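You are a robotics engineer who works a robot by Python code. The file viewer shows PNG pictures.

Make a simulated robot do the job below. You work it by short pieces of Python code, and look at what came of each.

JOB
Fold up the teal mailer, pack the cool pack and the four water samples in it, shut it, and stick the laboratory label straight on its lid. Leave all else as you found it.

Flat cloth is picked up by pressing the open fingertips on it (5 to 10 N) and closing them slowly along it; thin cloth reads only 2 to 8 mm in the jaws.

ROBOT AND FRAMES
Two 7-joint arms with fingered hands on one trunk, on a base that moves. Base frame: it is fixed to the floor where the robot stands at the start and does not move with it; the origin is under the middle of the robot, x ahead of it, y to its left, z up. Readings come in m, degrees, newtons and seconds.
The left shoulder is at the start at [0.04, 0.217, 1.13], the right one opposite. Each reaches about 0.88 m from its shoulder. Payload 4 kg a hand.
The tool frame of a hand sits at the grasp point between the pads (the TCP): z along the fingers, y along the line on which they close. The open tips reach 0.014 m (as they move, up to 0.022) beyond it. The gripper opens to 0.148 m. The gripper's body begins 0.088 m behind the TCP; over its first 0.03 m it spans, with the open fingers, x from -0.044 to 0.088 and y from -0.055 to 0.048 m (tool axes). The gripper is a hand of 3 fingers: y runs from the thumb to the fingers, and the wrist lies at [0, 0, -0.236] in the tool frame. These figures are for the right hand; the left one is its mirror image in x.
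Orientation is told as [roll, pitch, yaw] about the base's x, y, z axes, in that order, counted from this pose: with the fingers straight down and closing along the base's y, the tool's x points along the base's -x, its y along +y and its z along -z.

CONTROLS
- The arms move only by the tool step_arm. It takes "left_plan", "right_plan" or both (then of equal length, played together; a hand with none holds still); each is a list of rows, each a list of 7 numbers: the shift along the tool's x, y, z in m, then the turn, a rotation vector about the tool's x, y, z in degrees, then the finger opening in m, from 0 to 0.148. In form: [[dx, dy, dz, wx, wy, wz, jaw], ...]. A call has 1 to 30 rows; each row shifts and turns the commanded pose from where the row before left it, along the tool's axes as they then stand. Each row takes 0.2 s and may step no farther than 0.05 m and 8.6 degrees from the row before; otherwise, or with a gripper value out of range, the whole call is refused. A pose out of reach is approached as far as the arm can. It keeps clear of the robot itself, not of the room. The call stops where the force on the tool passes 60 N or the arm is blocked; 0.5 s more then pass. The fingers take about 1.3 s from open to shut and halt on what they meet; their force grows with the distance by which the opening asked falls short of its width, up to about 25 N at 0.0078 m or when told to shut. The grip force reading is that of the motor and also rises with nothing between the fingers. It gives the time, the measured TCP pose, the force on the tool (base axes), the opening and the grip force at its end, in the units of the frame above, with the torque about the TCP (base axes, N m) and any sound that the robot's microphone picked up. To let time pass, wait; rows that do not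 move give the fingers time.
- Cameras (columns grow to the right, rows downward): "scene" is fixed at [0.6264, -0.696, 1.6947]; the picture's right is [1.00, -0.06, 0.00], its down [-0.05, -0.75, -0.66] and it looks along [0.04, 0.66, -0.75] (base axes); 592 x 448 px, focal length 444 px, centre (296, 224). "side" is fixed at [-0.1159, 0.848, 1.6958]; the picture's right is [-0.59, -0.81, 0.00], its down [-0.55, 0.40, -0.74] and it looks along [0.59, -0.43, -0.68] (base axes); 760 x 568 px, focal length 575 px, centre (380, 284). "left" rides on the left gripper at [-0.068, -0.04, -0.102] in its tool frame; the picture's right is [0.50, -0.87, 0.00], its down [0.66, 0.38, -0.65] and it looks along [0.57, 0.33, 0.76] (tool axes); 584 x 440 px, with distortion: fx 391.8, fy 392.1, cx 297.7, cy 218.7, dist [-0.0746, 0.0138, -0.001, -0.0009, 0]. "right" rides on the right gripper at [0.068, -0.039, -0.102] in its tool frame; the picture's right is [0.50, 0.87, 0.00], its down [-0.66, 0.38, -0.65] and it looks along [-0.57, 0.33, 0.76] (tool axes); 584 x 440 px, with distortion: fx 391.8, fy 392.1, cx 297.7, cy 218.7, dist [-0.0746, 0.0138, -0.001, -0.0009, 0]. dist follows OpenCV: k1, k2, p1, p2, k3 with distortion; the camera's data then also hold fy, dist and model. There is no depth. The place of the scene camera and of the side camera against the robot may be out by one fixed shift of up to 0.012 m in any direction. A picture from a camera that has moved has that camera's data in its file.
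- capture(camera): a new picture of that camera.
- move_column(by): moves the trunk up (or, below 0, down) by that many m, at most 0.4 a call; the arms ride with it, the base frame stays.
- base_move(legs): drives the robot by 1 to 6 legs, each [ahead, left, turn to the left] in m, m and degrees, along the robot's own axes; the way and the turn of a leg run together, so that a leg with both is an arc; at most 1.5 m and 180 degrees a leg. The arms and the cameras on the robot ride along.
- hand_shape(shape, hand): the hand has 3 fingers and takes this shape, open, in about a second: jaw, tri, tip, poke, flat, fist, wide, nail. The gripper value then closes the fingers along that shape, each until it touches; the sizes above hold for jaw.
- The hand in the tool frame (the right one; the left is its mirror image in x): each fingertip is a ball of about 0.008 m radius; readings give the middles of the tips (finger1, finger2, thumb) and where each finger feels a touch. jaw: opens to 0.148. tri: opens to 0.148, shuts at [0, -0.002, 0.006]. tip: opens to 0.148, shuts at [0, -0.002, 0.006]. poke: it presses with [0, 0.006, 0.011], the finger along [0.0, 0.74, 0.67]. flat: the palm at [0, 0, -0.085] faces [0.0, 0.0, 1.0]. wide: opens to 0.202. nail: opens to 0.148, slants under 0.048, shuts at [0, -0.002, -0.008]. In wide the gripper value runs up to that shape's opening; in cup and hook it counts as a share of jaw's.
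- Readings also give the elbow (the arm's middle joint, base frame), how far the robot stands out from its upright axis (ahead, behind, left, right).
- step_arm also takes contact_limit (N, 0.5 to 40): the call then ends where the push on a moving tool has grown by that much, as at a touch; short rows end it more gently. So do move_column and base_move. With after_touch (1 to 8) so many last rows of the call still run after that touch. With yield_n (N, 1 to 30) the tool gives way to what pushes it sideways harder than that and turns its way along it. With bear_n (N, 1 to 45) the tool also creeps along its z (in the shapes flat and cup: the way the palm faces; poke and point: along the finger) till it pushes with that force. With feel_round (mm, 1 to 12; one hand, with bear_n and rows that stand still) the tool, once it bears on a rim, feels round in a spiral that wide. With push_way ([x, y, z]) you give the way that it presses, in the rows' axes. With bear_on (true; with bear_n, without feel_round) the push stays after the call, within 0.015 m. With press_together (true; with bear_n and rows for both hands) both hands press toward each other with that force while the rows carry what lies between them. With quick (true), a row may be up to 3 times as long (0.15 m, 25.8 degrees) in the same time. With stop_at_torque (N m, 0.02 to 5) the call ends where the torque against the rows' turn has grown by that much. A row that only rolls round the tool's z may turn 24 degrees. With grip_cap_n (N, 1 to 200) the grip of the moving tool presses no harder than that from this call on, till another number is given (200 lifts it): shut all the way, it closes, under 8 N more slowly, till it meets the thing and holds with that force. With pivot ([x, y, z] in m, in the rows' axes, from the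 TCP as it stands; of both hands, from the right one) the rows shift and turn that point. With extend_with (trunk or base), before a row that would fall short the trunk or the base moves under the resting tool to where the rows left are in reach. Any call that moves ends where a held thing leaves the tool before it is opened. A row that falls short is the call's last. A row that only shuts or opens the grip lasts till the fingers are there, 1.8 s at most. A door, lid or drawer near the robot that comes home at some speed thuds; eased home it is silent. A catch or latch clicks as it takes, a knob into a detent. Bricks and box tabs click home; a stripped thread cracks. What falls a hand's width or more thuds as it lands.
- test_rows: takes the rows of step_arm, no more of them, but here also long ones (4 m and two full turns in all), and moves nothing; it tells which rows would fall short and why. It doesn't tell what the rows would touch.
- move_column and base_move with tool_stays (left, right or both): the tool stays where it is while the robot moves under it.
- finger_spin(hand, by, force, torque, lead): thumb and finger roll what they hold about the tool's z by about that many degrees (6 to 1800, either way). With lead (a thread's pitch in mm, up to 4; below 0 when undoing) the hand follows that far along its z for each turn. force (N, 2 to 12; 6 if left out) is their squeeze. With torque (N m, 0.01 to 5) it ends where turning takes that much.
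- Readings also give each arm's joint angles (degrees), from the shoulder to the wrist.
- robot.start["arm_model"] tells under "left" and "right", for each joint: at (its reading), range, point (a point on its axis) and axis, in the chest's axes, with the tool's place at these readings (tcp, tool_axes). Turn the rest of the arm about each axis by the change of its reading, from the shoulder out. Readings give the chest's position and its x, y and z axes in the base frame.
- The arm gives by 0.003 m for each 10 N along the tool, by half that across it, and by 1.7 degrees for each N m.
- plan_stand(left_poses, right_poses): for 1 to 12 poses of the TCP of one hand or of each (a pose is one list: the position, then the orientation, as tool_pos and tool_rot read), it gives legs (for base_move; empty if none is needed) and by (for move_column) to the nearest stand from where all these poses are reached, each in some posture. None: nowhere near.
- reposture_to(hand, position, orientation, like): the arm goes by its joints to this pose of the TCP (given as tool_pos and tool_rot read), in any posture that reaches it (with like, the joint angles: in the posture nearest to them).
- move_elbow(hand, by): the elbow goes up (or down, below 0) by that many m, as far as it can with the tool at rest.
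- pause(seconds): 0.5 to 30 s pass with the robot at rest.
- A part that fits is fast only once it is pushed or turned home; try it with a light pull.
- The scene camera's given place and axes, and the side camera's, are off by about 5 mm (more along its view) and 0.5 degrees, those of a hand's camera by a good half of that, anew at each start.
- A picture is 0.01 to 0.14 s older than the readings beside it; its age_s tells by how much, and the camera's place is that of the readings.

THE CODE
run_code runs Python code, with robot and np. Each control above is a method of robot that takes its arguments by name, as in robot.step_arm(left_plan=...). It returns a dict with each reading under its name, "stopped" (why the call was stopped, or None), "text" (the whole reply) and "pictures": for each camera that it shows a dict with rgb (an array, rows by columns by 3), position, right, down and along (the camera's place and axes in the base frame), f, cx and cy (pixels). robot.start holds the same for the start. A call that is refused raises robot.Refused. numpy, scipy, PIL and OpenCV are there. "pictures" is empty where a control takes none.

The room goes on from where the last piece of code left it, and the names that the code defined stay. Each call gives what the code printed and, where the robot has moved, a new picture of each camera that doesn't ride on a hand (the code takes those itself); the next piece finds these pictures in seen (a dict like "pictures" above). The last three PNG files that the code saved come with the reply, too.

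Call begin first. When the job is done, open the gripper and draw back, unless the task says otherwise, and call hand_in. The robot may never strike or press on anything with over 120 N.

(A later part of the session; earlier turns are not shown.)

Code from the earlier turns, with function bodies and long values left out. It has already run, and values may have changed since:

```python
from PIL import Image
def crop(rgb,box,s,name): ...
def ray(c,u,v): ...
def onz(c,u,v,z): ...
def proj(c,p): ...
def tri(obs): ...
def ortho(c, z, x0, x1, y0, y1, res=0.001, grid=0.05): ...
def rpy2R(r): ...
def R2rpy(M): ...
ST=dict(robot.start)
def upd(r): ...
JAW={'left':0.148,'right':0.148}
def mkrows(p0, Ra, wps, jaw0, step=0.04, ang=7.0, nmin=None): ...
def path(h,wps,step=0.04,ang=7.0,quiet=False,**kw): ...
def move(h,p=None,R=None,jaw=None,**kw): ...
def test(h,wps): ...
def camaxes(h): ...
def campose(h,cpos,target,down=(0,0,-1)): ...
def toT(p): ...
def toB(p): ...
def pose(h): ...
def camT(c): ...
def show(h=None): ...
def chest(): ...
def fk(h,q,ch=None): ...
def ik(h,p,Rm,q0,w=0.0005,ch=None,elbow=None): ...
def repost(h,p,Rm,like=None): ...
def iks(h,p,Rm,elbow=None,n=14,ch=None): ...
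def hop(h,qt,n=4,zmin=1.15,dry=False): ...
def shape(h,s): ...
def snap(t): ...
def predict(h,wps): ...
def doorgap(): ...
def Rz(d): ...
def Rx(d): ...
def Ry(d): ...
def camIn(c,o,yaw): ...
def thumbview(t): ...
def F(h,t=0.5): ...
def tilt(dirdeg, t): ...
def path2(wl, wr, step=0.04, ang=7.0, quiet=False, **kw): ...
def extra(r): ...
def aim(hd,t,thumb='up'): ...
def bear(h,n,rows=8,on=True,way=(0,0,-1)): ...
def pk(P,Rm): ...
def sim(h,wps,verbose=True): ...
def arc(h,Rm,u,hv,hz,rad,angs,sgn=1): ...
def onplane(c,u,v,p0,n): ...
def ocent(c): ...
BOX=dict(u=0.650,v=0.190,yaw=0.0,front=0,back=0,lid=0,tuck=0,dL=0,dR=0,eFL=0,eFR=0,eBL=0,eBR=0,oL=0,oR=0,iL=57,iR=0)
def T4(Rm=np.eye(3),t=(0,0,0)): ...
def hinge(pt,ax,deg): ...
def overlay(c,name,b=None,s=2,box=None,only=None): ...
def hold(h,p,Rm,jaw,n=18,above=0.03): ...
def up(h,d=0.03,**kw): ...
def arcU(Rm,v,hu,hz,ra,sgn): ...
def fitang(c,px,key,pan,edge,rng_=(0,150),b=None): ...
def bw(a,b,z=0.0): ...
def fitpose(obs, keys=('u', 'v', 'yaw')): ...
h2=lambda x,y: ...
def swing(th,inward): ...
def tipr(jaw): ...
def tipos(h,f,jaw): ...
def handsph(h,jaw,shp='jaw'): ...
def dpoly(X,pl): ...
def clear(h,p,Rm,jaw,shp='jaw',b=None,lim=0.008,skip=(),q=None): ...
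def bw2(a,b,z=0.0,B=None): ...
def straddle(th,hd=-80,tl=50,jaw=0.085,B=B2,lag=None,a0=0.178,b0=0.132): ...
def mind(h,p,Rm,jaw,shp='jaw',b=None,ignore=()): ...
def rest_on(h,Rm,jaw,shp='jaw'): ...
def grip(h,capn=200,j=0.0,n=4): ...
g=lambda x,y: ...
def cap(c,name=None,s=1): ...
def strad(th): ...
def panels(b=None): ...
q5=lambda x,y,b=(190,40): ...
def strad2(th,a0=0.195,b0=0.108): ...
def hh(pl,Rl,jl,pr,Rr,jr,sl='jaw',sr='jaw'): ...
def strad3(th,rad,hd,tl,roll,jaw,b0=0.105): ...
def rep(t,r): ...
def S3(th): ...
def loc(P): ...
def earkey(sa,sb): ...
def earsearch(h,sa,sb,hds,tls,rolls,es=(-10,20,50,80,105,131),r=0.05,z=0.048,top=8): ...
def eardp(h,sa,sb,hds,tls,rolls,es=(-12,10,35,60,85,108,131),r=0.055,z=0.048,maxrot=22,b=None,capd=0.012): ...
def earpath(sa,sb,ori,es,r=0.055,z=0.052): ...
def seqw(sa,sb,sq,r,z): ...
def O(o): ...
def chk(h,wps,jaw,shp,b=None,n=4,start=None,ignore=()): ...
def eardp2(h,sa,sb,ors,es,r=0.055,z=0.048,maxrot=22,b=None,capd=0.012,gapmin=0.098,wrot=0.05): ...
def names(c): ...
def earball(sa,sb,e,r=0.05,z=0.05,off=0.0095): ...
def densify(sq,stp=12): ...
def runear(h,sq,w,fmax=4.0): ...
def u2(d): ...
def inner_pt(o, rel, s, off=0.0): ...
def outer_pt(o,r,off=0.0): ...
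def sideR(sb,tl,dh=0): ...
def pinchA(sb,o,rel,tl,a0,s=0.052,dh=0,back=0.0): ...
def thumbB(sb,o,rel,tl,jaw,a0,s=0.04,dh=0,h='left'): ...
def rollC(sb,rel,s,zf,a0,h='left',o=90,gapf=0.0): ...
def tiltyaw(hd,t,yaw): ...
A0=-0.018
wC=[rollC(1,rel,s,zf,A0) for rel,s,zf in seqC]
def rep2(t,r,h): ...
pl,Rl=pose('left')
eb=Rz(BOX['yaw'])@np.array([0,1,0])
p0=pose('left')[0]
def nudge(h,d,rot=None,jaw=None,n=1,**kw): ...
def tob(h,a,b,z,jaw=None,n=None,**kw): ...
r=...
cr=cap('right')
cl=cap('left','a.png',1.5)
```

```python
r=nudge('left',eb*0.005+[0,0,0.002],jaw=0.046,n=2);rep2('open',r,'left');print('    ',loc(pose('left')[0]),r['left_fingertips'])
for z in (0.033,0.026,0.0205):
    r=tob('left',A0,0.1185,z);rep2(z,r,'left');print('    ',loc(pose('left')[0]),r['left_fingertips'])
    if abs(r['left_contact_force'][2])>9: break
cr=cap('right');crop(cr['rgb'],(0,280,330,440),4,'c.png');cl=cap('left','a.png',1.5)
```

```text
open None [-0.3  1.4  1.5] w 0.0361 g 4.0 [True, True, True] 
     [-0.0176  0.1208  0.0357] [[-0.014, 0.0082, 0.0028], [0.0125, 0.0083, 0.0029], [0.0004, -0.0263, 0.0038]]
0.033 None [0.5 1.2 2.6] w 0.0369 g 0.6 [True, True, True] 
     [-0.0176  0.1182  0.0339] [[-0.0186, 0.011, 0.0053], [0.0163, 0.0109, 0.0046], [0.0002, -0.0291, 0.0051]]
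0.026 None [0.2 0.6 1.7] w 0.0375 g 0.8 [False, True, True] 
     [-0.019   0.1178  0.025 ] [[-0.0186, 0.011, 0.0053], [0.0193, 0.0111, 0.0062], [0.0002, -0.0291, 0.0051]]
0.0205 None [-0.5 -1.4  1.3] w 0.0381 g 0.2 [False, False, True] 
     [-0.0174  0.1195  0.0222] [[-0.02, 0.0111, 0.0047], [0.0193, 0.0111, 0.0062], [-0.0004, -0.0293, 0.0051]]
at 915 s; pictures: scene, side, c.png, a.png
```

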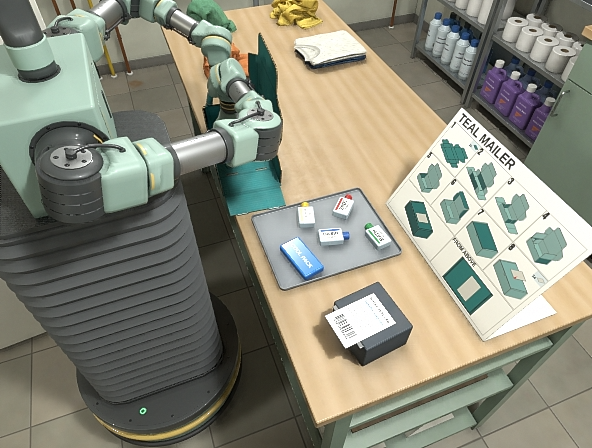

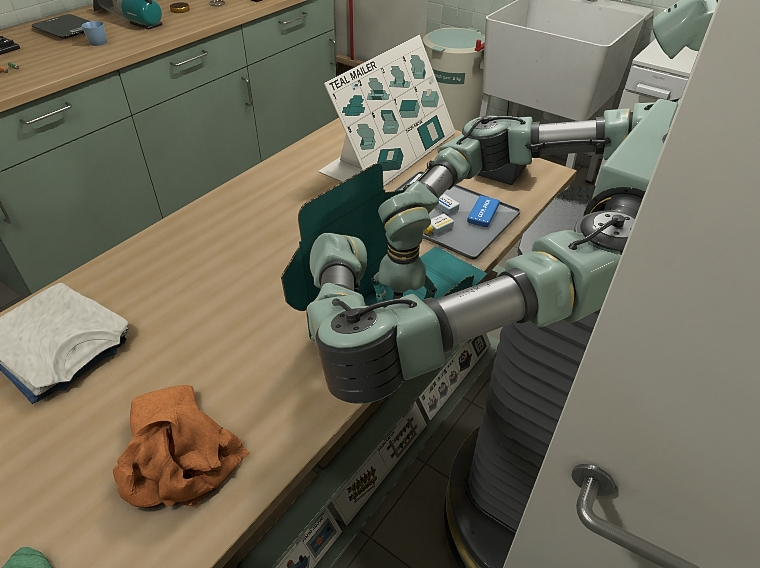

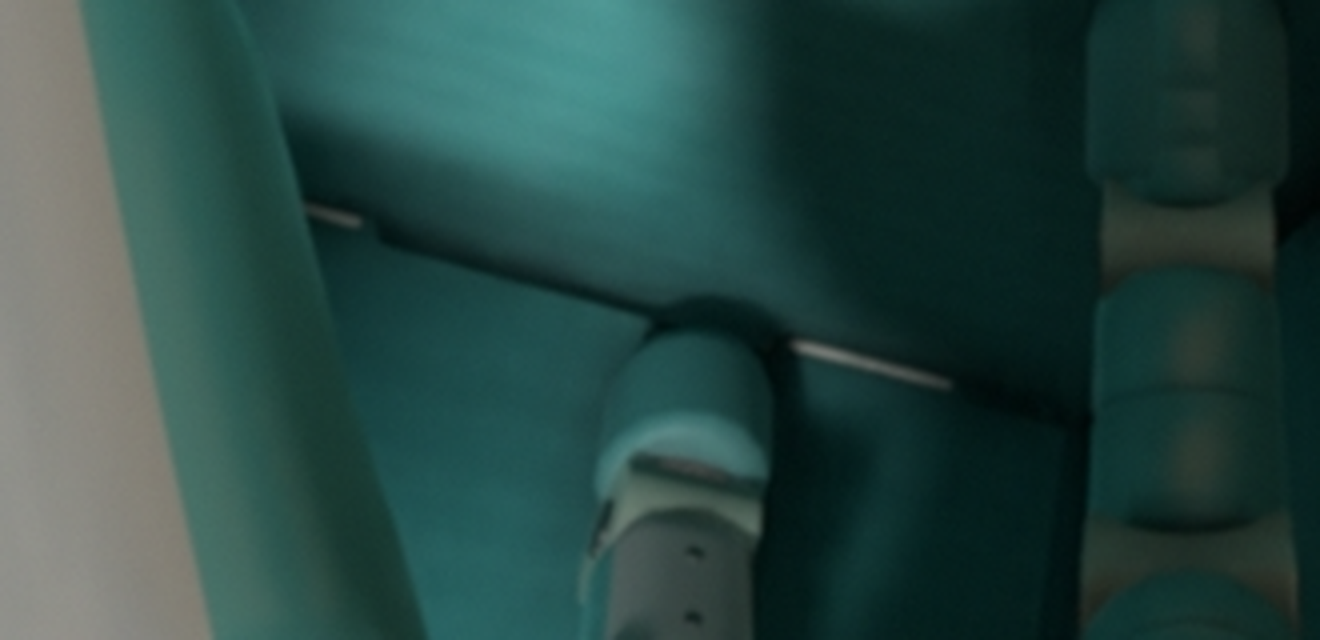

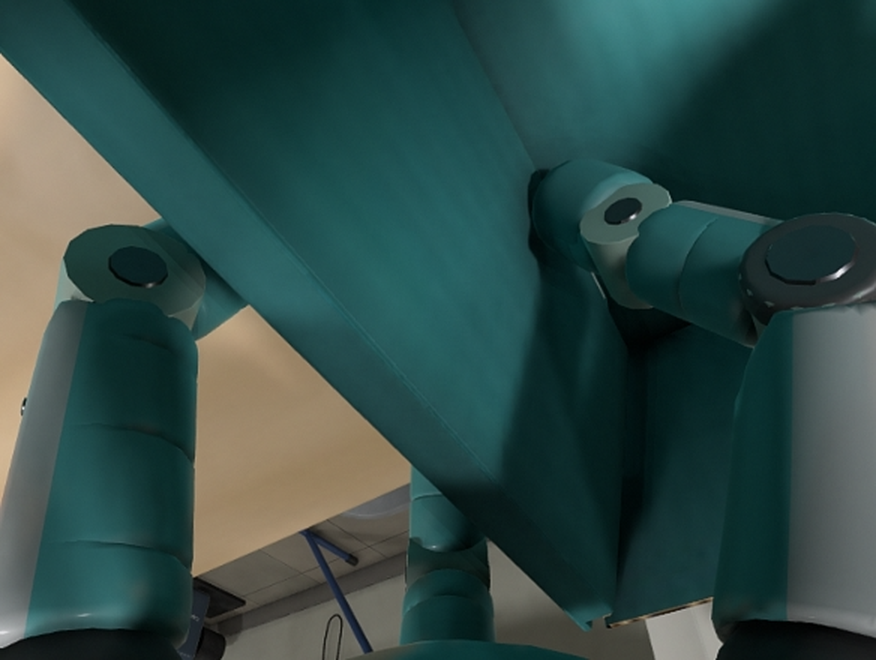

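```python
for j,db in ((0.032,0.001),(0.026,0.0012),(0.02,0.0012),(0.012,0.001),(0.0,0.001)):
    r=nudge('left',eb*db,jaw=j,grip_cap_n=200);rep2(j,r,'left');print('    ',loc(pose('left')[0]),r['left_fingertips'],toT(r['right_contact_force']).round(1))
    if np.linalg.norm(r['left_contact_force'])>15: break
cr=cap('right');crop(cr['rgb'],(0,280,330,440),4,'c.png');cl=cap('left','a.png',1.5)
```

```text
0.032 None [-0.2  0.2  2.8] w 0.0324 g 2.9 [True, True, True] 
     [-0.0174  0.1197  0.0217] [[-0.0118, 0.0086, 0.003], [0.0108, 0.0083, 0.0035], [-0.0006, -0.0273, 0.0046]] [-0.2 -1.8 29.8]
0.026 None [0.5 3.9 1.6] w 0.0242 g 4.5 [True, True, True] heard: click, click
     [-0.0175  0.1223  0.0209] [[-0.006, 0.0047, 0.0011], [0.0057, 0.0046, 0.0009], [0.0002, -0.0166, 0.0042]] [ 1.  -0.4 30.4]
0.02 None [1.  2.2 0.8] w 0.0197 g 1.6 [True, True, True] 
     [-0.0187  0.1225  0.0212] [[-0.0065, 0.0062, 0.0035], [0.0073, 0.0065, 0.0038], [0.0004, -0.0186, 0.0033]] [ 1.2 -2.7 31.6]
0.012 None [-1.2 -1.8  0.3] w 0.0162 g 13.6 [False, False, True] 
     [-0.018   0.1242  0.021 ] [[-0.0061, 0.0035, 0.003], [0.0066, 0.004, 0.003], [-0.0002, -0.0156, 0.0036]] [ 0.8 -2.  31.4]
0.0 None [-2.2 -3.3 -0.3] w 0.0159 g 24.9 [False, False, True] 
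     [-0.0178  0.1245  0.0208] [[-0.0051, 0.004, 0.0024], [0.0054, 0.0043, 0.0025], [-0.0002, -0.0156, 0.0036]] [ 1.  -2.4 30.7]
at 921 s; pictures: scene, side, c.png, a.png
```

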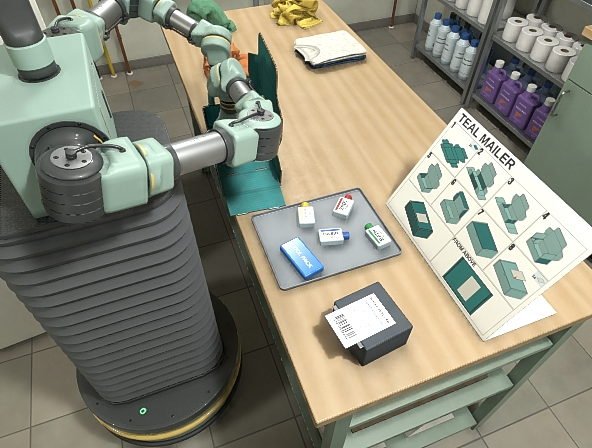

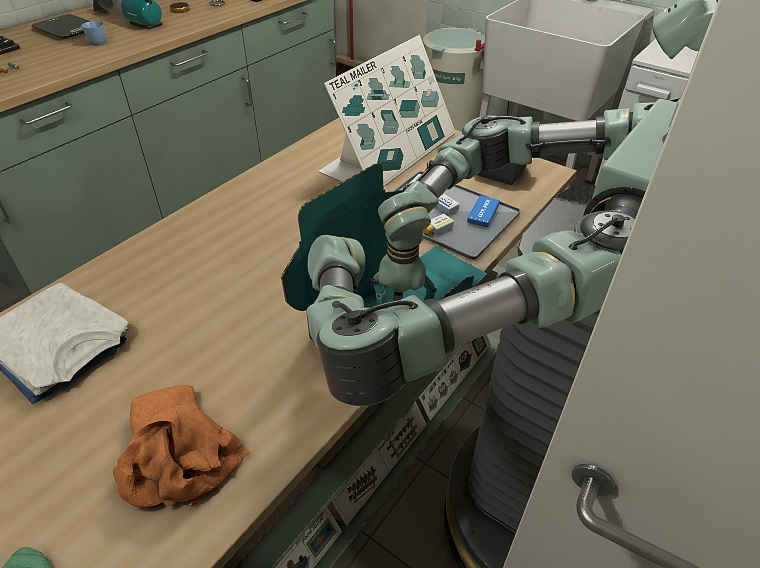

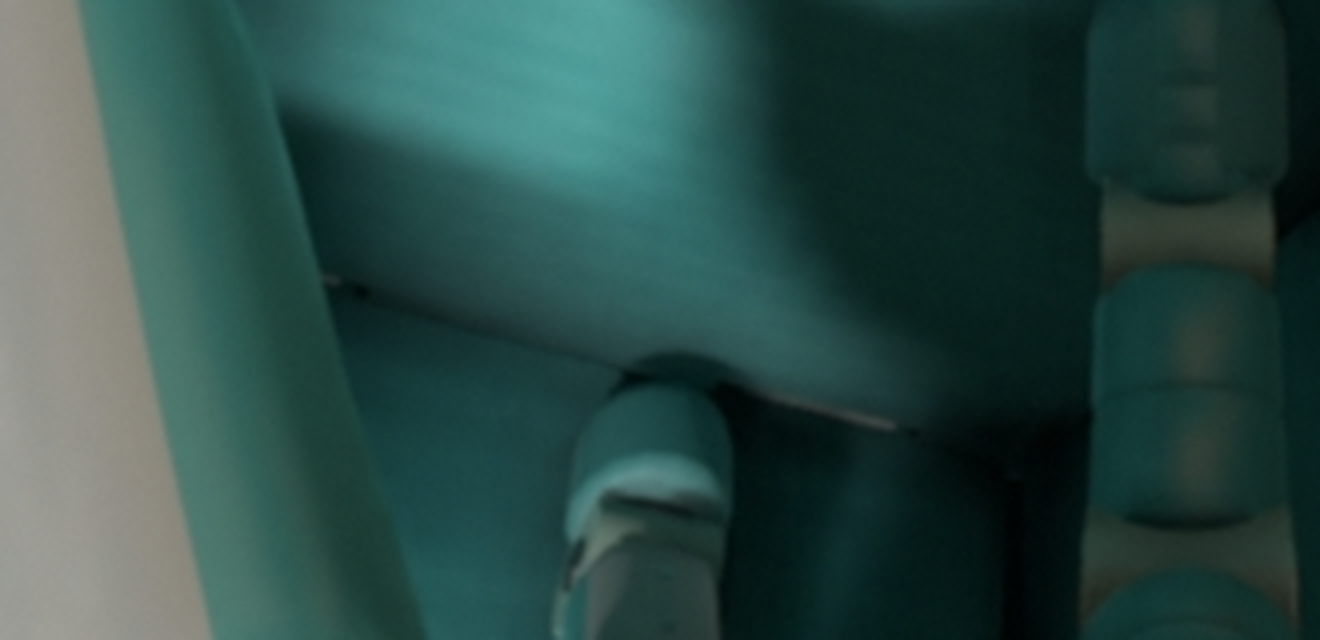

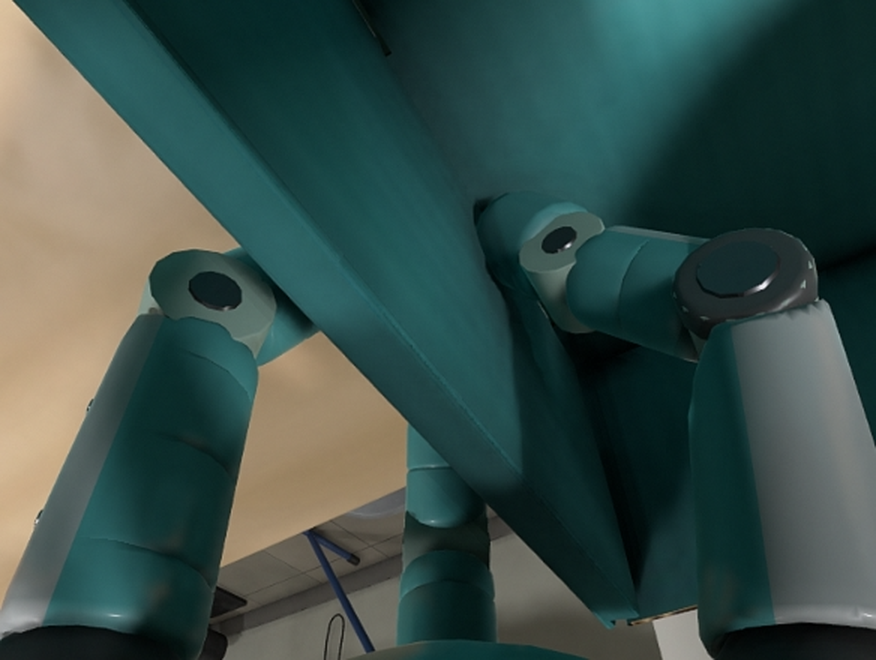

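```python
r=nudge('left',-eb*0.001,jaw=0.05,n=4);rep2('open',r,'left')
r=tob('left',A0,0.121,0.115,n=8);rep2('up',r,'left')
BOX.update(oL=90,iL=180,eFL=90,eBL=90,back=86,front=87)
cr=cap('right');crop(cr['rgb'],(0,280,330,440),4,'c.png');cl=cap('left');overlay(cl,'a.png',s=1.5);cs=cap('scene');overlay(cs,'b.png',s=4,box=(160,0,370,240))
```

```text
open None [ 0.8 -1.   0.4] w 0.0505 g 0.0 [] 
up None [ 0.2 -0.5 -0.2] w 0.0505 g 0.1 []
at 926 s; pictures: scene, side, c.png, a.png, b.png
```

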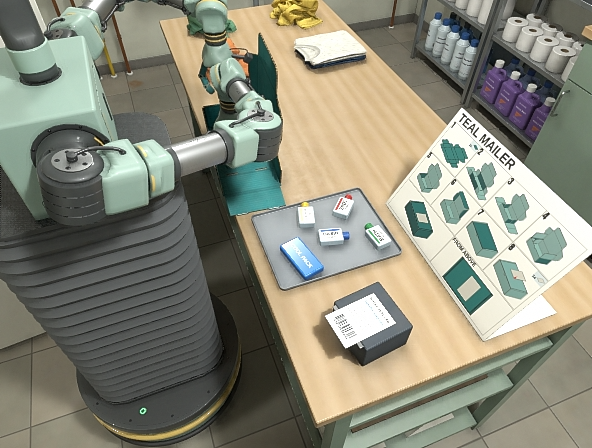

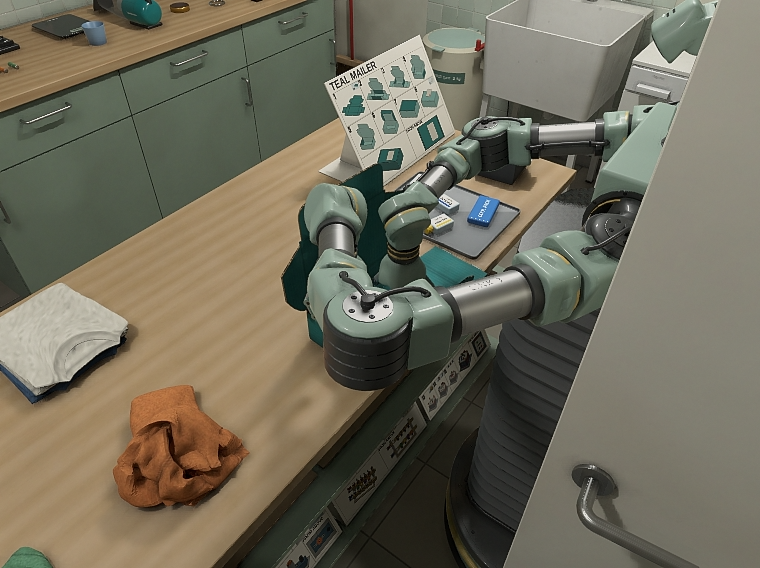

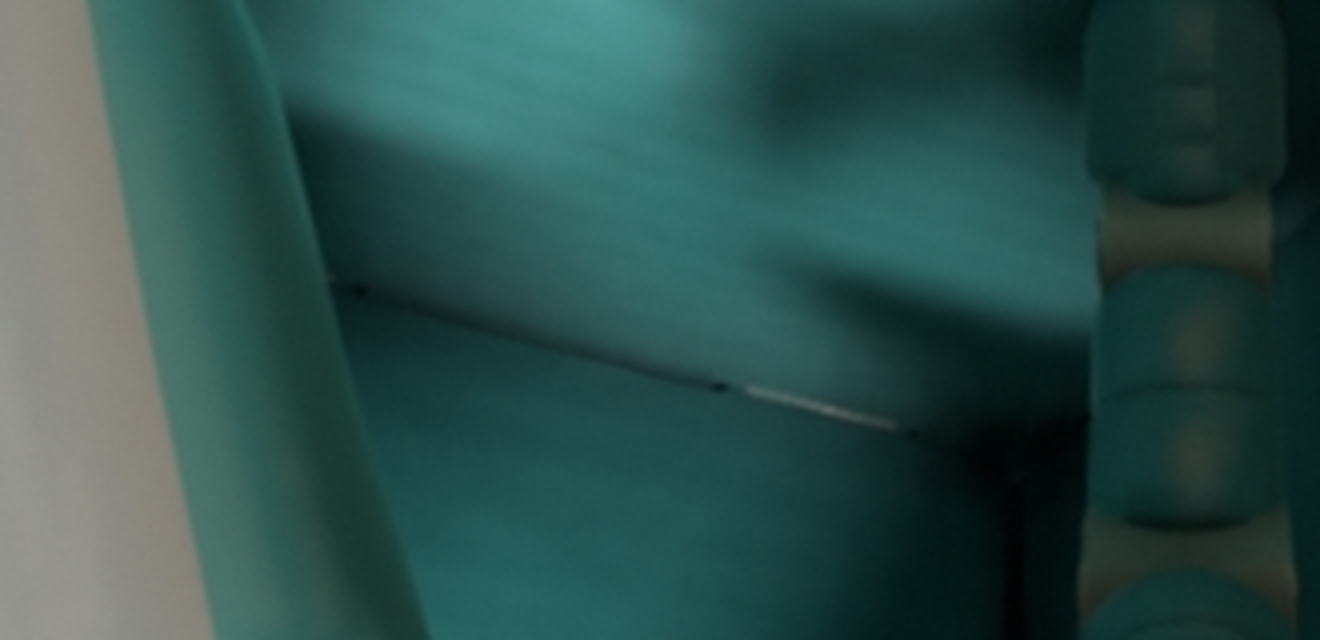

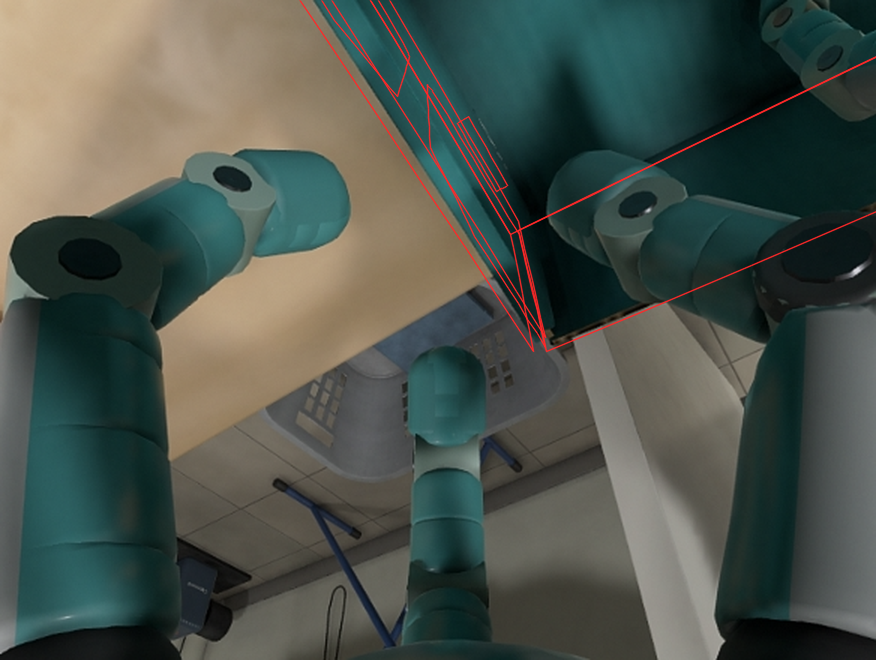

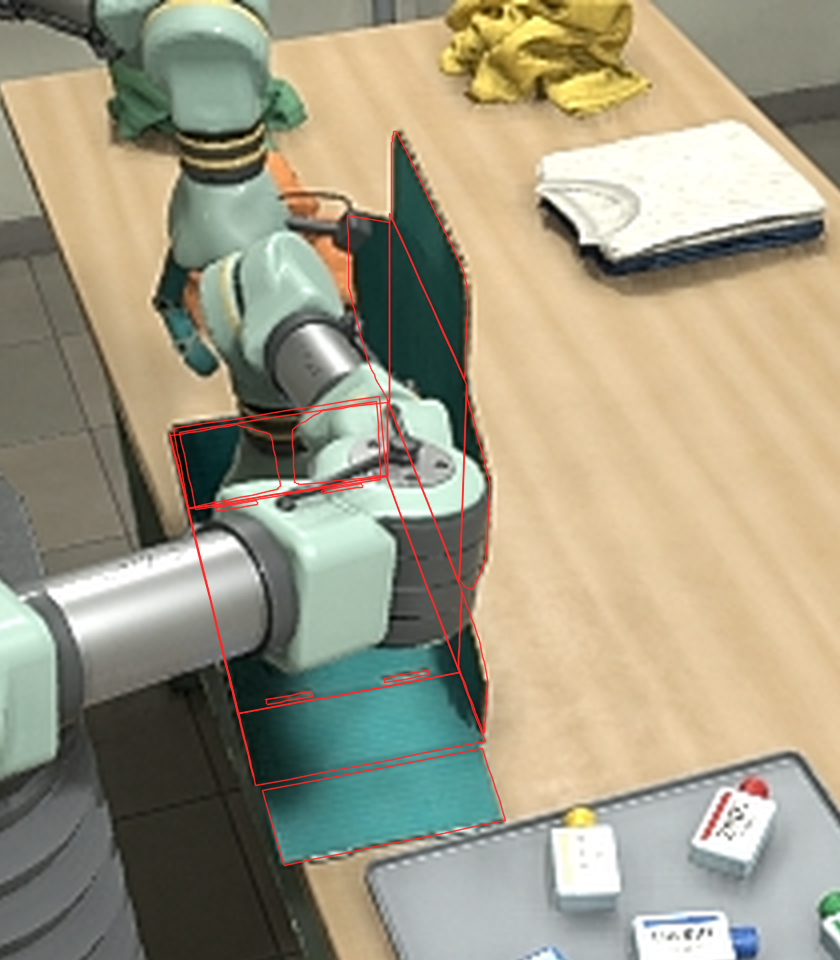

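```python
r=tob('left',0.0,0.1225,0.056,n=10,contact_limit=4);rep2('down',r,'left')
r=nudge('left',eb*0.001,jaw=0.024);grip('left',10,0.0,2);print(F('left'))
r=up('right',0.03);print(r['stopped']);pr,Rr=pose('right');path('right',[(pr+[0,0,0.09],Rr),(bw(-0.03,-0.17,0.13),Rr)],step=0.02)
pl,Rl=pose('left');r=path('left',[(pl+[0.016,0.06,0],Rz(3)@Rl)],step=0.006);print(doorgap())
cs=cap('scene');cr=cap('right');cl=cap('left');crop(cs['rgb'],(190,60,310,220),6,'a.png');Image.fromarray(cr['rgb']).resize((1168,880),Image.LANCZOS).save('b.png')
```

```text
down None [-0.4 -0.6  0.5] w 0.0505 g 0.1 [] 
  grip left 0.0203 10.3 [[-0.0087, 0.0, 0.0033], [0.0099, -0.0003, 0.0035], [0.0007, -0.009, 0.004]] 
[-0.14  1.2   0.3 ]
None
R p [0.5679 0.0178 0.9735] r [-0.2 -0.1 84.1] F [-0.5  0.3 -0.2] w 0.0803 g 0.0 el [ 0.61 -0.26  1.19] q [  90    5  -86  111 -127  115   74]
L p [0.6421 0.3657 0.8972] r [-1.3  0.  -3.3] F [-0.3 -0.6  2.4] w 0.0192 g 9.7 el [0.4  0.51 1.2 ] q [  95   69 -107  105 -118   92  -85]
0.119
at 939 s; pictures: scene, side, a.png, b.png
```

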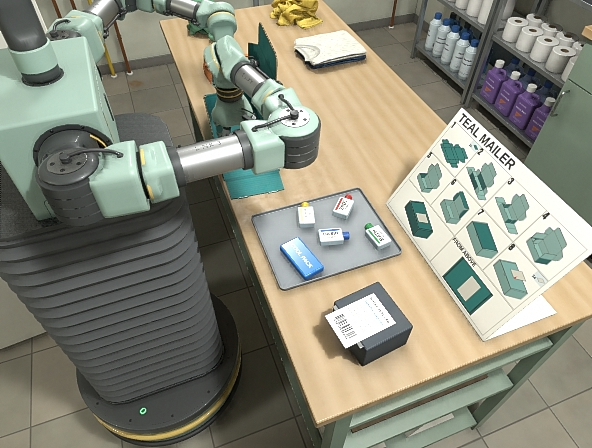

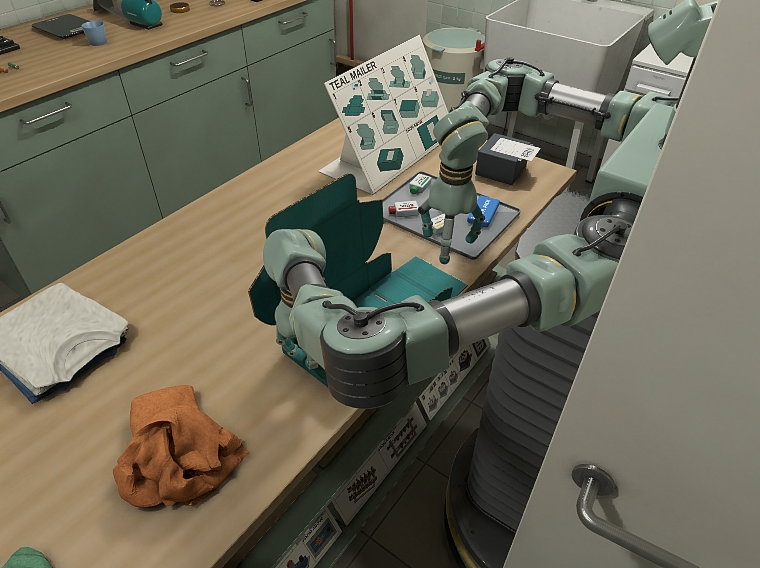

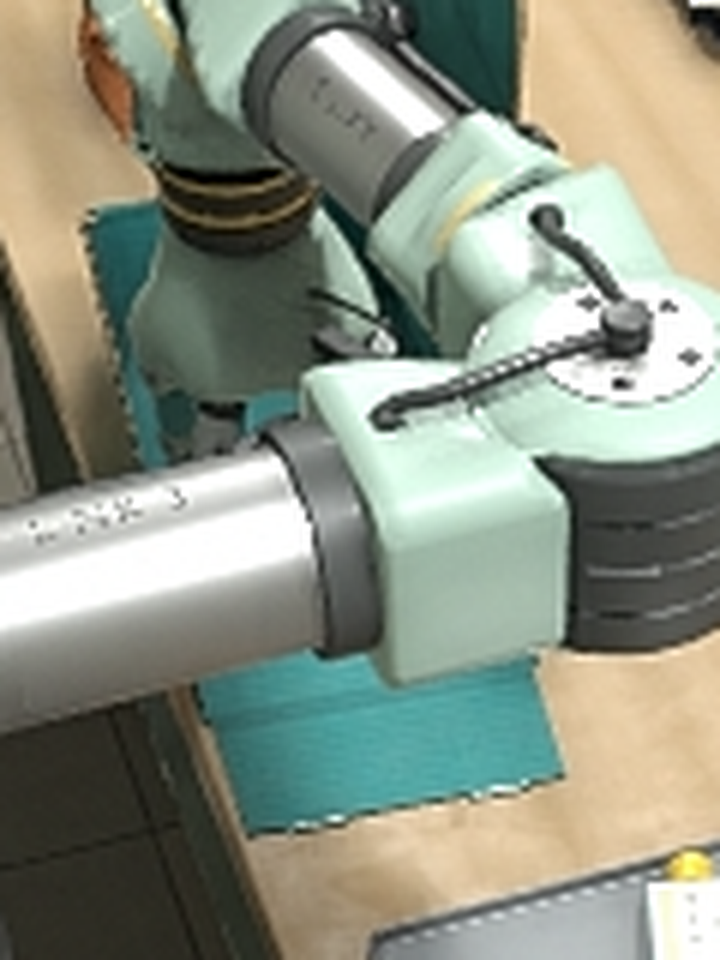

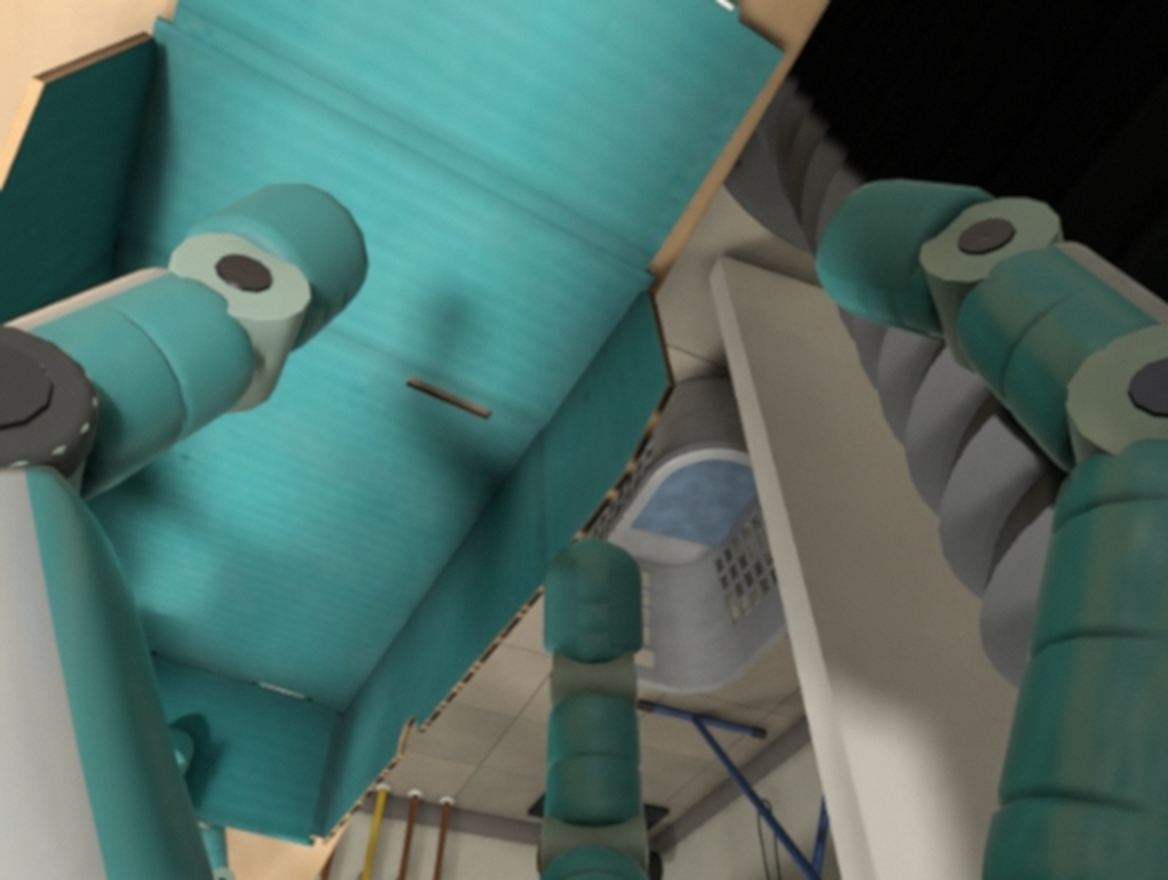

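```python
BOX.update(u=0.63,v=0.245)
oR_=[(cr,(408/2,381/2),(-0.026,-0.1165)),(cr,(490/2,415/2),(-0.0585,-0.1165)),(cr,(155/2,22/2),(0.0785,-0.1965)),(cr,(650/2,272/2),(-0.0785,-0.1965)),(cr,(783/2,49/2),(-0.074,-0.2735)),(cr,(342/2,713/2),(-0.078,0.115))]
oS_=[(cs,(190+248/6,60+835/6),(-0.074,-0.2735)),(cs,(190+565/6,60+775/6),(0.074,-0.2735))]
fitpose(oS_);BOX.update(fitpose(oR_));print(loc(pose('left')[0]))
r=nudge('left',[0,0,0],jaw=0.05,n=3);r=tob('left',0,0.121,0.125,n=6);rep2('up',r,'left')
Rv=rpy2R((0,0,BOX['yaw']+90));dz,nm=rest_on('left',Rv,0.08)
for a0,b0 in ((0.002,0.02),(0.004,0.0),(-0.037,0.02)): print(a0,b0,clear('left',bw(a0,b0,dz),Rv,0.08,b={'back':88,'front':88},skip=('base',),lim=0.015).replace('table/','t/'))
wl=[(bw(-0.02,0.06,0.13),rpy2R((0,0,BOX['yaw']+45)),0.08),(bw(-0.012,0.02,0.12),Rv,0.08),(bw(-0.008,0.02,0.04),Rv,0.08)]
chk('left',wl,0.05,'jaw');sim('left',wl+[(bw(-0.037,0.02,dz),Rv)])
ors=[(hd,tl,ro) for hd in range(50,121,10) for tl in (20,27,35,43) for ro in range(60,181,12)]
sqB=eardp2('right',1,-1,ors,(-12,-3,6,15,25,35,47,60,85,110,138),r=0.057,z=0.048,maxrot=20)
```

```text
{'u': np.float64(0.6316), 'v': np.float64(0.2437), 'yaw': np.float64(-6.2541)} res [-0.4  0.1  0.4 -0.2]
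{'u': np.float64(0.6287), 'v': np.float64(0.2423), 'yaw': np.float64(-5.8123)} res [ 0.  -2.2 -0.9 -2.1  3.4  0.3 -2.4 -0.1 -2.2  2.   3.2 -6.2]
[0.0008 0.1241 0.0537]
up None [ 0.1 -0.8  0.1] w 0.0497 g 0.0 [] 
0.002 0.02 back/th.m:1 t/f1.tip:3 t/f2.tip:3 t/th.tip:3 lid/th.m:6 t/f1.d:6 t/f2.d:6 t/th.d:6 back/th.p:8 lid/th.p:8 back/th.d:13
0.004 0.0 back/th.m:-1 t/f1.tip:3 t/f2.tip:3 t/th.tip:3 lid/th.m:5 back/th.p:6 lid/th.p:6 t/f1.d:6 t/f2.d:6 t/th.d:6 back/th.d:11
-0.037 0.02 front/f2.m:-0 front/f1.m:-0 t/f1.tip:3 t/f2.tip:3 t/th.tip:3 front/f2.p:3 front/f1.p:3 front/f1.d:5 front/f2.d:5 t/f1.d:6 t/f2.d:6 t/th.d:6 front/f1.tip:9 front/f2.tip:9
   tuck/cam:-2 | tuck/cam:16 | lid/th.m:15
   q [ 100   66  -99  117 -121  108  -34] el [0.42 0.5  1.21] err 0.000
   q [  93   61  -91  119 -124  110   17] el [0.45 0.48 1.2 ] err 0.000
   q [  82   60  -93  117 -129  100   21] el [0.45 0.48 1.16] err 0.000
   q [  78   63  -94  121 -132   96   25] el [0.43 0.49 1.15] err 0.000
  worst 0.000 doorgap 0.121 | every row is in reach
cost 31
   -12 (100, 43, 84) 11 dR/f2.m gap 9.000 yaw 102
   -3 (90, 43, 84) 13 eBR/f1.d gap 9.000 yaw 92
   6 (90, 43, 84) 12 eBR/th.d gap 9.000 yaw 92
   15 (80, 43, 84) 12 eBR/th.d gap 9.000 yaw 82
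   25 (70, 43, 84) 12 eBR/th.d gap 9.000 yaw 72
   35 (60, 43, 84) 12 eBR/th.d gap 9.000 yaw 62
   47 (50, 43, 84) 12 eBR/th.d gap 9.000 yaw 52
   60 (50, 43, 84) 13 eBR/th.d gap 9.000 yaw 52
   85 (50, 43, 84) 13 eBR/th.d gap 9.000 yaw 52
   110 (50, 43, 84) 12 eBR/th.d gap 9.000 yaw 52
   138 (50, 43, 84) 10 eBR/th.m gap 9.000 yaw 52
at 944 s; pictures: scene, side
```

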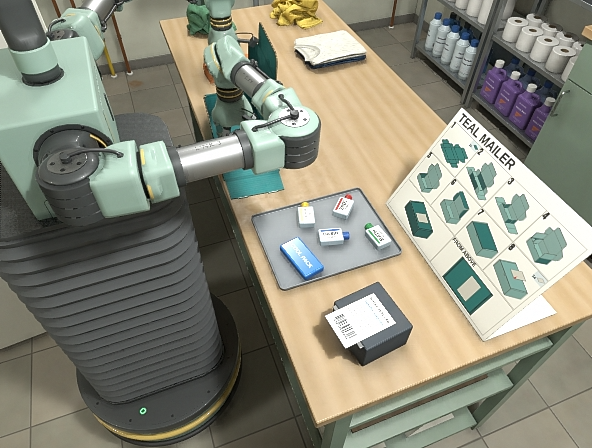

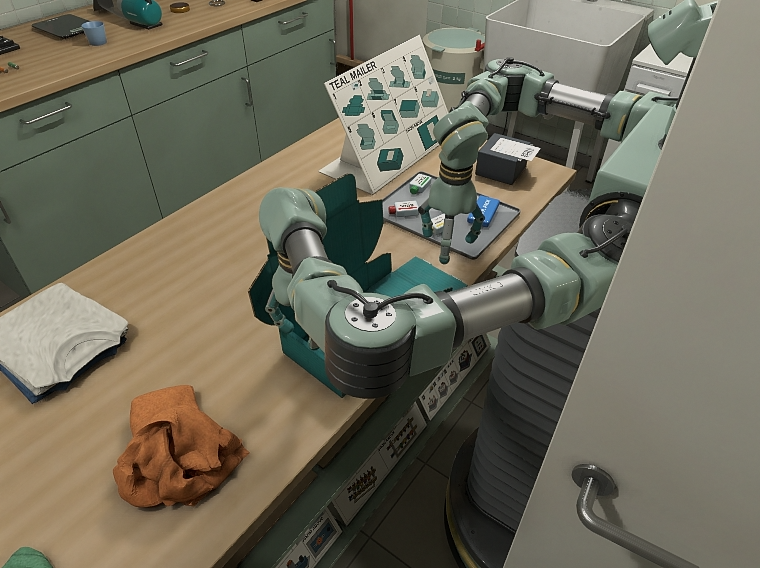

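```python
BOX.update(u=0.6295,v=0.243,yaw=-6.0)
pl,Rl=pose('left')
wl=[(bw(-0.035,0.11,0.13),Rl,0.06),(bw(-0.035,0.06,0.13),rpy2R((0,0,BOX['yaw']+45)),0.08),(bw(-0.014,0.02,0.12),Rv,0.08),(bw(-0.008,0.02,0.04),Rv,0.08)]
chk('left',wl,0.05,'jaw');path('left',wl,step=0.02,quiet=True)
hold('left',bw(0.003,0.02,dz),Rv,0.08,n=28,above=0.01)
sqB=densify(sqB);wb=seqw(1,-1,sqB,0.057,0.048);Rs0=wb[0][1]
ap=[(pk(bw(0.0,-0.25,0.13),Rv),Rv),(pk(bw(0.10,-0.25,0.11),Rs0),Rs0),(pk(bw(0.108,-0.20,0.07),Rs0),Rs0),wb[0]]
chk('right',ap,0,'poke');sim('right',ap+wb[::3]+wb[-1:]);pl,Rl=pose('left');print([hh(pl,Rl,0.08,w[0],w[1],0,'jaw','poke')[0] for w in wb])
```

```text
tuck/cam:9 | tuck/cam:24 | lid/th.m:27 | lid/th.m:15
STOPPED stopped in row 8 (left hand): the force on the tool changed by as much as was asked; the commanded pose now lies on the row's line, as far along as the tool got
L p [0.6364 0.2626 0.8566] r [ 0.4 -0.2 84.1] F [-2.3  2.2 29.4] w 0.0802 g 0.2 el [0.46 0.47 1.16] q [  79   58  -96  112 -129   94   21]
   touch [[-0.0425, 0.0244, 0.0151], [0.0433, 0.0211, 0.0134], [0.0013, -0.0521, 0.014]]
   dR/th.p:82 | dR/f2.d:66 | eBR/th.tip:20 | dR/f2.m:11
   q [  90    9  -87  106 -126  113   65] el [ 0.61 -0.28  1.2 ] err 0.000
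   q [  66   27  -65   94 -109   81   25] el [ 0.55 -0.4   1.07] err 0.000
   q [  64   20  -68   86 -112   77   24] el [ 0.56 -0.35  1.05] err 0.000
   q [  62   16  -69   82 -114   74   24] el [ 0.56 -0.33  1.04] err 0.000
   q [  62   16  -69   82 -114   74   24] el [ 0.56 -0.33  1.04] err 0.000
   q [  50   17  -62  109 -154   82   69] el [ 0.52 -0.34  0.98] err 0.000
   q [  95    5 -119  116 -162   63  160] el [ 0.61 -0.27  1.22] err 0.004
   q [  99   -3 -124  114 -162   61  170] el [ 0.6  -0.21  1.24] err 0.003
   q [  98   -7 -123  108 -162   61  170] el [ 0.6  -0.19  1.23] err 0.001
   q [  97   -8 -123  106 -162   60  170] el [ 0.6  -0.18  1.23] err 0.000
  worst 0.004 doorgap 9.000 | every row is in reach
[0.157, 0.149, 0.143, 0.131, 0.119, 0.107, 0.098, 0.087, 0.077, 0.065, 0.054, 0.042, 0.032, 0.024]
at 953 s; pictures: scene, side
```

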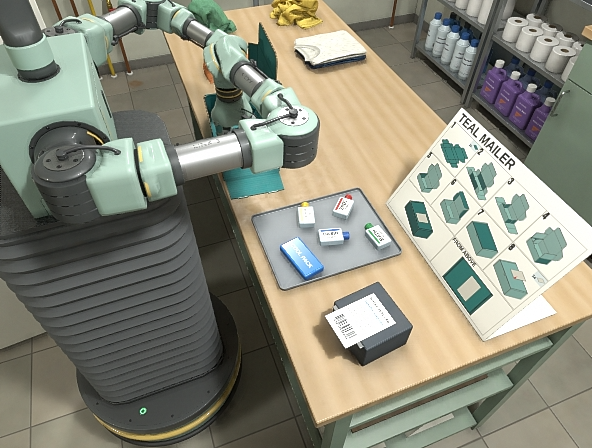

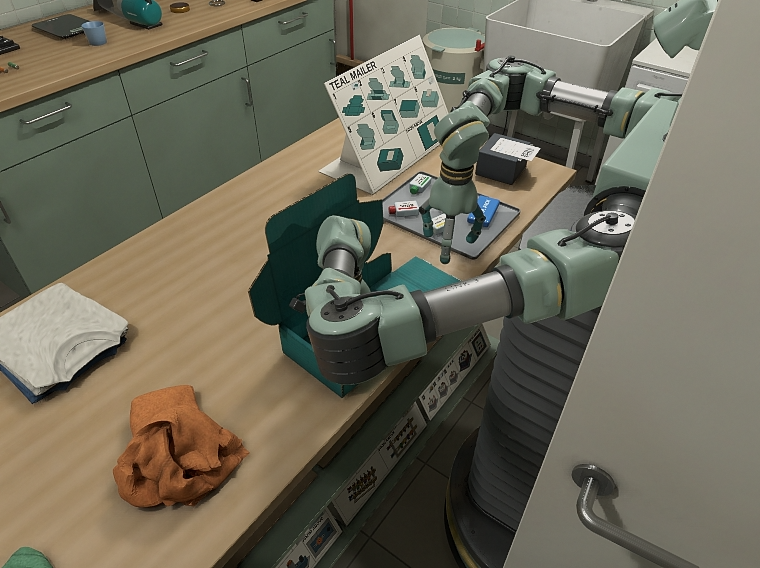

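```python
BOX.update(back=87)
ors=[(hd,tl,ro) for hd in (68,75,82,90,100,110) for tl in (24,30,36) for ro in range(60,181,10)]
sqB=eardp2('right',1,-1,ors,(-12,-3,6,15,25,35,47,60,85,110,138),r=0.059,z=0.048,maxrot=20)
sqB=densify(sqB,10);wb=seqw(1,-1,sqB,0.059,0.048);Rs0=wb[0][1]
ap=[(pk(bw(0.0,-0.25,0.13),Rv),Rv),(pk(bw(0.10,-0.25,0.11),Rs0),Rs0),(pk(bw(0.108,-0.20,0.07),Rs0),Rs0),wb[0]]
chk('right',ap,0,'poke');sim('right',ap+wb[::3]+wb[-1:]);pl,Rl=pose('left');print([hh(pl,Rl,0.08,w[0],w[1],0,'jaw','poke')[0] for w in wb])
print([(e,round(mind('right',w[0],w[1],0,'poke',{'eBR':max(e,0)},(('eBR','th.tip'),('eBR','th.d')))[0]*1000)) for (e,o),w in zip(sqB,wb)])
```

```text
cost 37
   -12 (100, 36, 80) 11 dR/f2.m gap 9.000 yaw 106
   -3 (90, 36, 80) 14 eBR/f2.d gap 9.000 yaw 96
   6 (82, 36, 80) 12 eBR/th.d gap 9.000 yaw 88
   15 (82, 36, 90) 12 eBR/th.d gap 9.000 yaw 76
   25 (75, 36, 90) 13 eBR/th.d gap 9.000 yaw 69
   35 (82, 36, 100) 13 eBR/th.d gap 9.000 yaw 64
   47 (75, 36, 100) 13 eBR/th.d gap 9.000 yaw 57
   60 (82, 36, 110) 13 eBR/th.d gap 9.000 yaw 52
   85 (82, 36, 120) 13 eBR/th.d gap 9.000 yaw 40
   110 (75, 36, 120) 12 eBR/th.d gap 9.000 yaw 33
   138 (68, 36, 120) 10 eBR/th.m gap 9.000 yaw 26
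   dR/th.p:80 | dR/f2.d:63 | dR/f2.m:17 | dR/f2.m:11
   q [  90    9  -87  106 -126  113   65] el [ 0.61 -0.28  1.2 ] err 0.000
   q [  71   26  -70   94 -112   84   25] el [ 0.57 -0.39  1.1 ] err 0.000
   q [  69   18  -72   86 -115   80   24] el [ 0.58 -0.34  1.08] err 0.000
   q [  67   14  -73   82 -117   78   24] el [ 0.58 -0.32  1.06] err 0.000
   q [  67   14  -73   82 -117   78   24] el [ 0.58 -0.32  1.06] err 0.000
   q [  58   16  -68  102 -143   84   68] el [ 0.55 -0.33  1.02] err 0.000
   q [  55   14  -67  108 -154   90   86] el [ 0.54 -0.32  1.  ] err 0.000
   q [  53   10  -65  106 -154   93   94] el [ 0.54 -0.29  0.99] err 0.000
   q [  53    4  -66  104 -162   96  104] el [ 0.54 -0.26  0.99] err 0.000
   q [  59    1  -74   99 -162   90  120] el [ 0.56 -0.24  1.02] err 0.000
   q [  59    1  -74   99 -162   90  120] el [ 0.56 -0.24  1.02] err 0.000
  worst 0.000 doorgap 9.000 | every row is in reach
[0.151, 0.143, 0.136, 0.131, 0.125, 0.12, 0.112, 0.106, 0.098, 0.089, 0.08, 0.071, 0.062, 0.055, 0.048, 0.042]
[(-12, 11), (-2, 14), (8, 15), (18, 15), (28, 16), (38, 17), (48, 17), (58, 17), (68, 17), (78, 17), (88, 17), (98, 17), (108, 18), (118, 16), (128, 13), (138, 10)]
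at 953 s; pictures: scene, side
```

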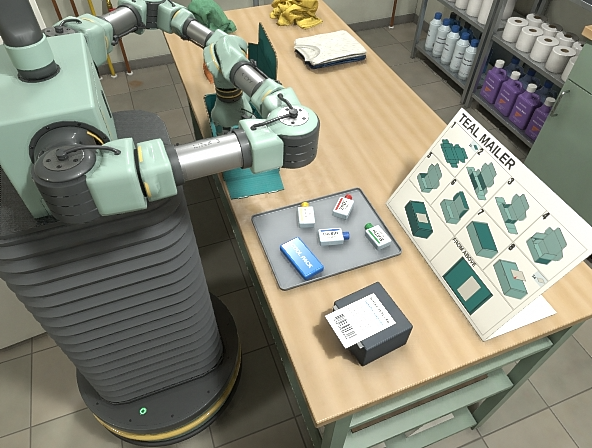

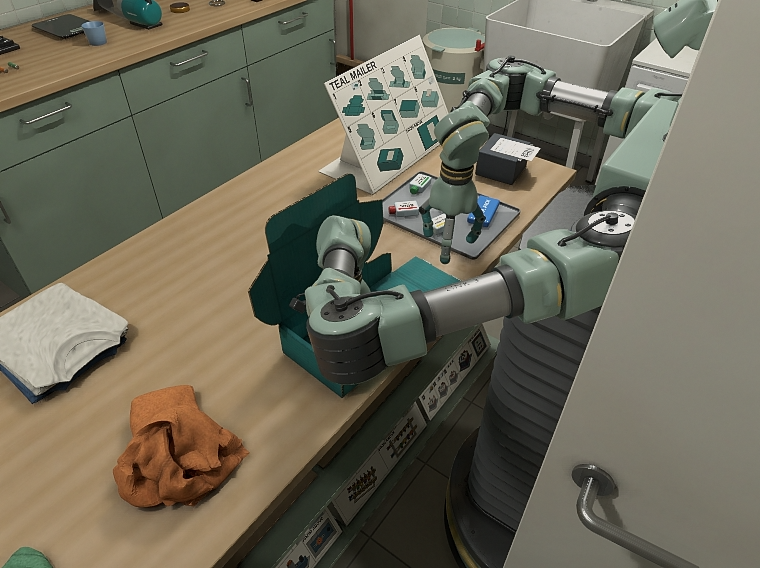

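```python
move('right',ap[0][0],ap[0][1],quiet=True);shape('right','poke')
path('right',ap[1:3],step=0.02,quiet=True);r=upd(robot.move_elbow(hand='right',by=0.06));show('right')
r=path('right',ap[3:],step=0.005,contact_limit=3)
cr=cap('right');overlay(cr,'c.png',s=1.5)
def runear(h,sq,w,fmax=4.0):
    for (e,o),ww in zip(sq,w):
        r=path(h,[ww],step=0.005,ang=5,quiet=True);f=np.linalg.norm(r[h+'_contact_force']);el=r[h+'_elbow'][2];print(e,'%.1f'%f,''.join('x' if t is not None else '-' for t in (r.get(h+'_touch') or [])),'el%.2f'%el,extra(r),end=' | ')
        if r['stopped'] or f>fmax or el<1.0: print('HALT');return False
    return True
if not r['stopped']: ok=runear('right',sqB[1:],wb[1:])
show();cr=cap('right');overlay(cr,'a.png',b={'eBR':138},s=1.5)
```

```text
R p [0.716  0.0302 0.9155] r [ -7.1 -35.2 106.3] F [ 0.6 -0.3  0.5] w 0.0 g 0.2 el [ 0.59 -0.35  1.14] q [ 81  20 -93  87 -96  61  30]
R p [0.7135 0.0525 0.8961] r [ -7.  -35.2 106.3] F [ 0.3 -0.4  0. ] w 0.0 g 0.1 el [ 0.59 -0.33  1.13] q [ 79  16 -93  84 -97  60  31]
-2 1.1  el1.13  | 8 1.4 --x el1.13  | 18 0.9 --x el1.12  | 28 1.0 --x el1.12  | 38 1.5 --x el1.11  | 48 1.4 --x el1.11  | 58 0.7 --x el1.10  | 68 1.4 --x el1.10  | 78 2.2 --x el1.09  | 88 1.7 --x el1.09  | 98 0.9 --x el1.08  | 108 1.3 --x el1.08  | 118 1.8 --x el1.09  | 128 2.5 --x el1.08  | 138 0.7 --x el1.09  | L p [0.6362 0.2616 0.8572] r [ 0.5 -0.1 84.1] F [-1.2  1.2 28.6] w 0.0804 g 0.0 el [0.46 0.47 1.15] q [  79   58  -96  112 -129   95   21]
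R p [0.6546 0.154  0.9005] r [ 19.9 -30.5  26.1] F [-0.5 -0.5  0.3] w 0.0 g 0.1 el [ 0.59 -0.25  1.09] q [  72    3  -88  100 -151   76  138]
at 978 s; pictures: scene, side, c.png, a.png
```

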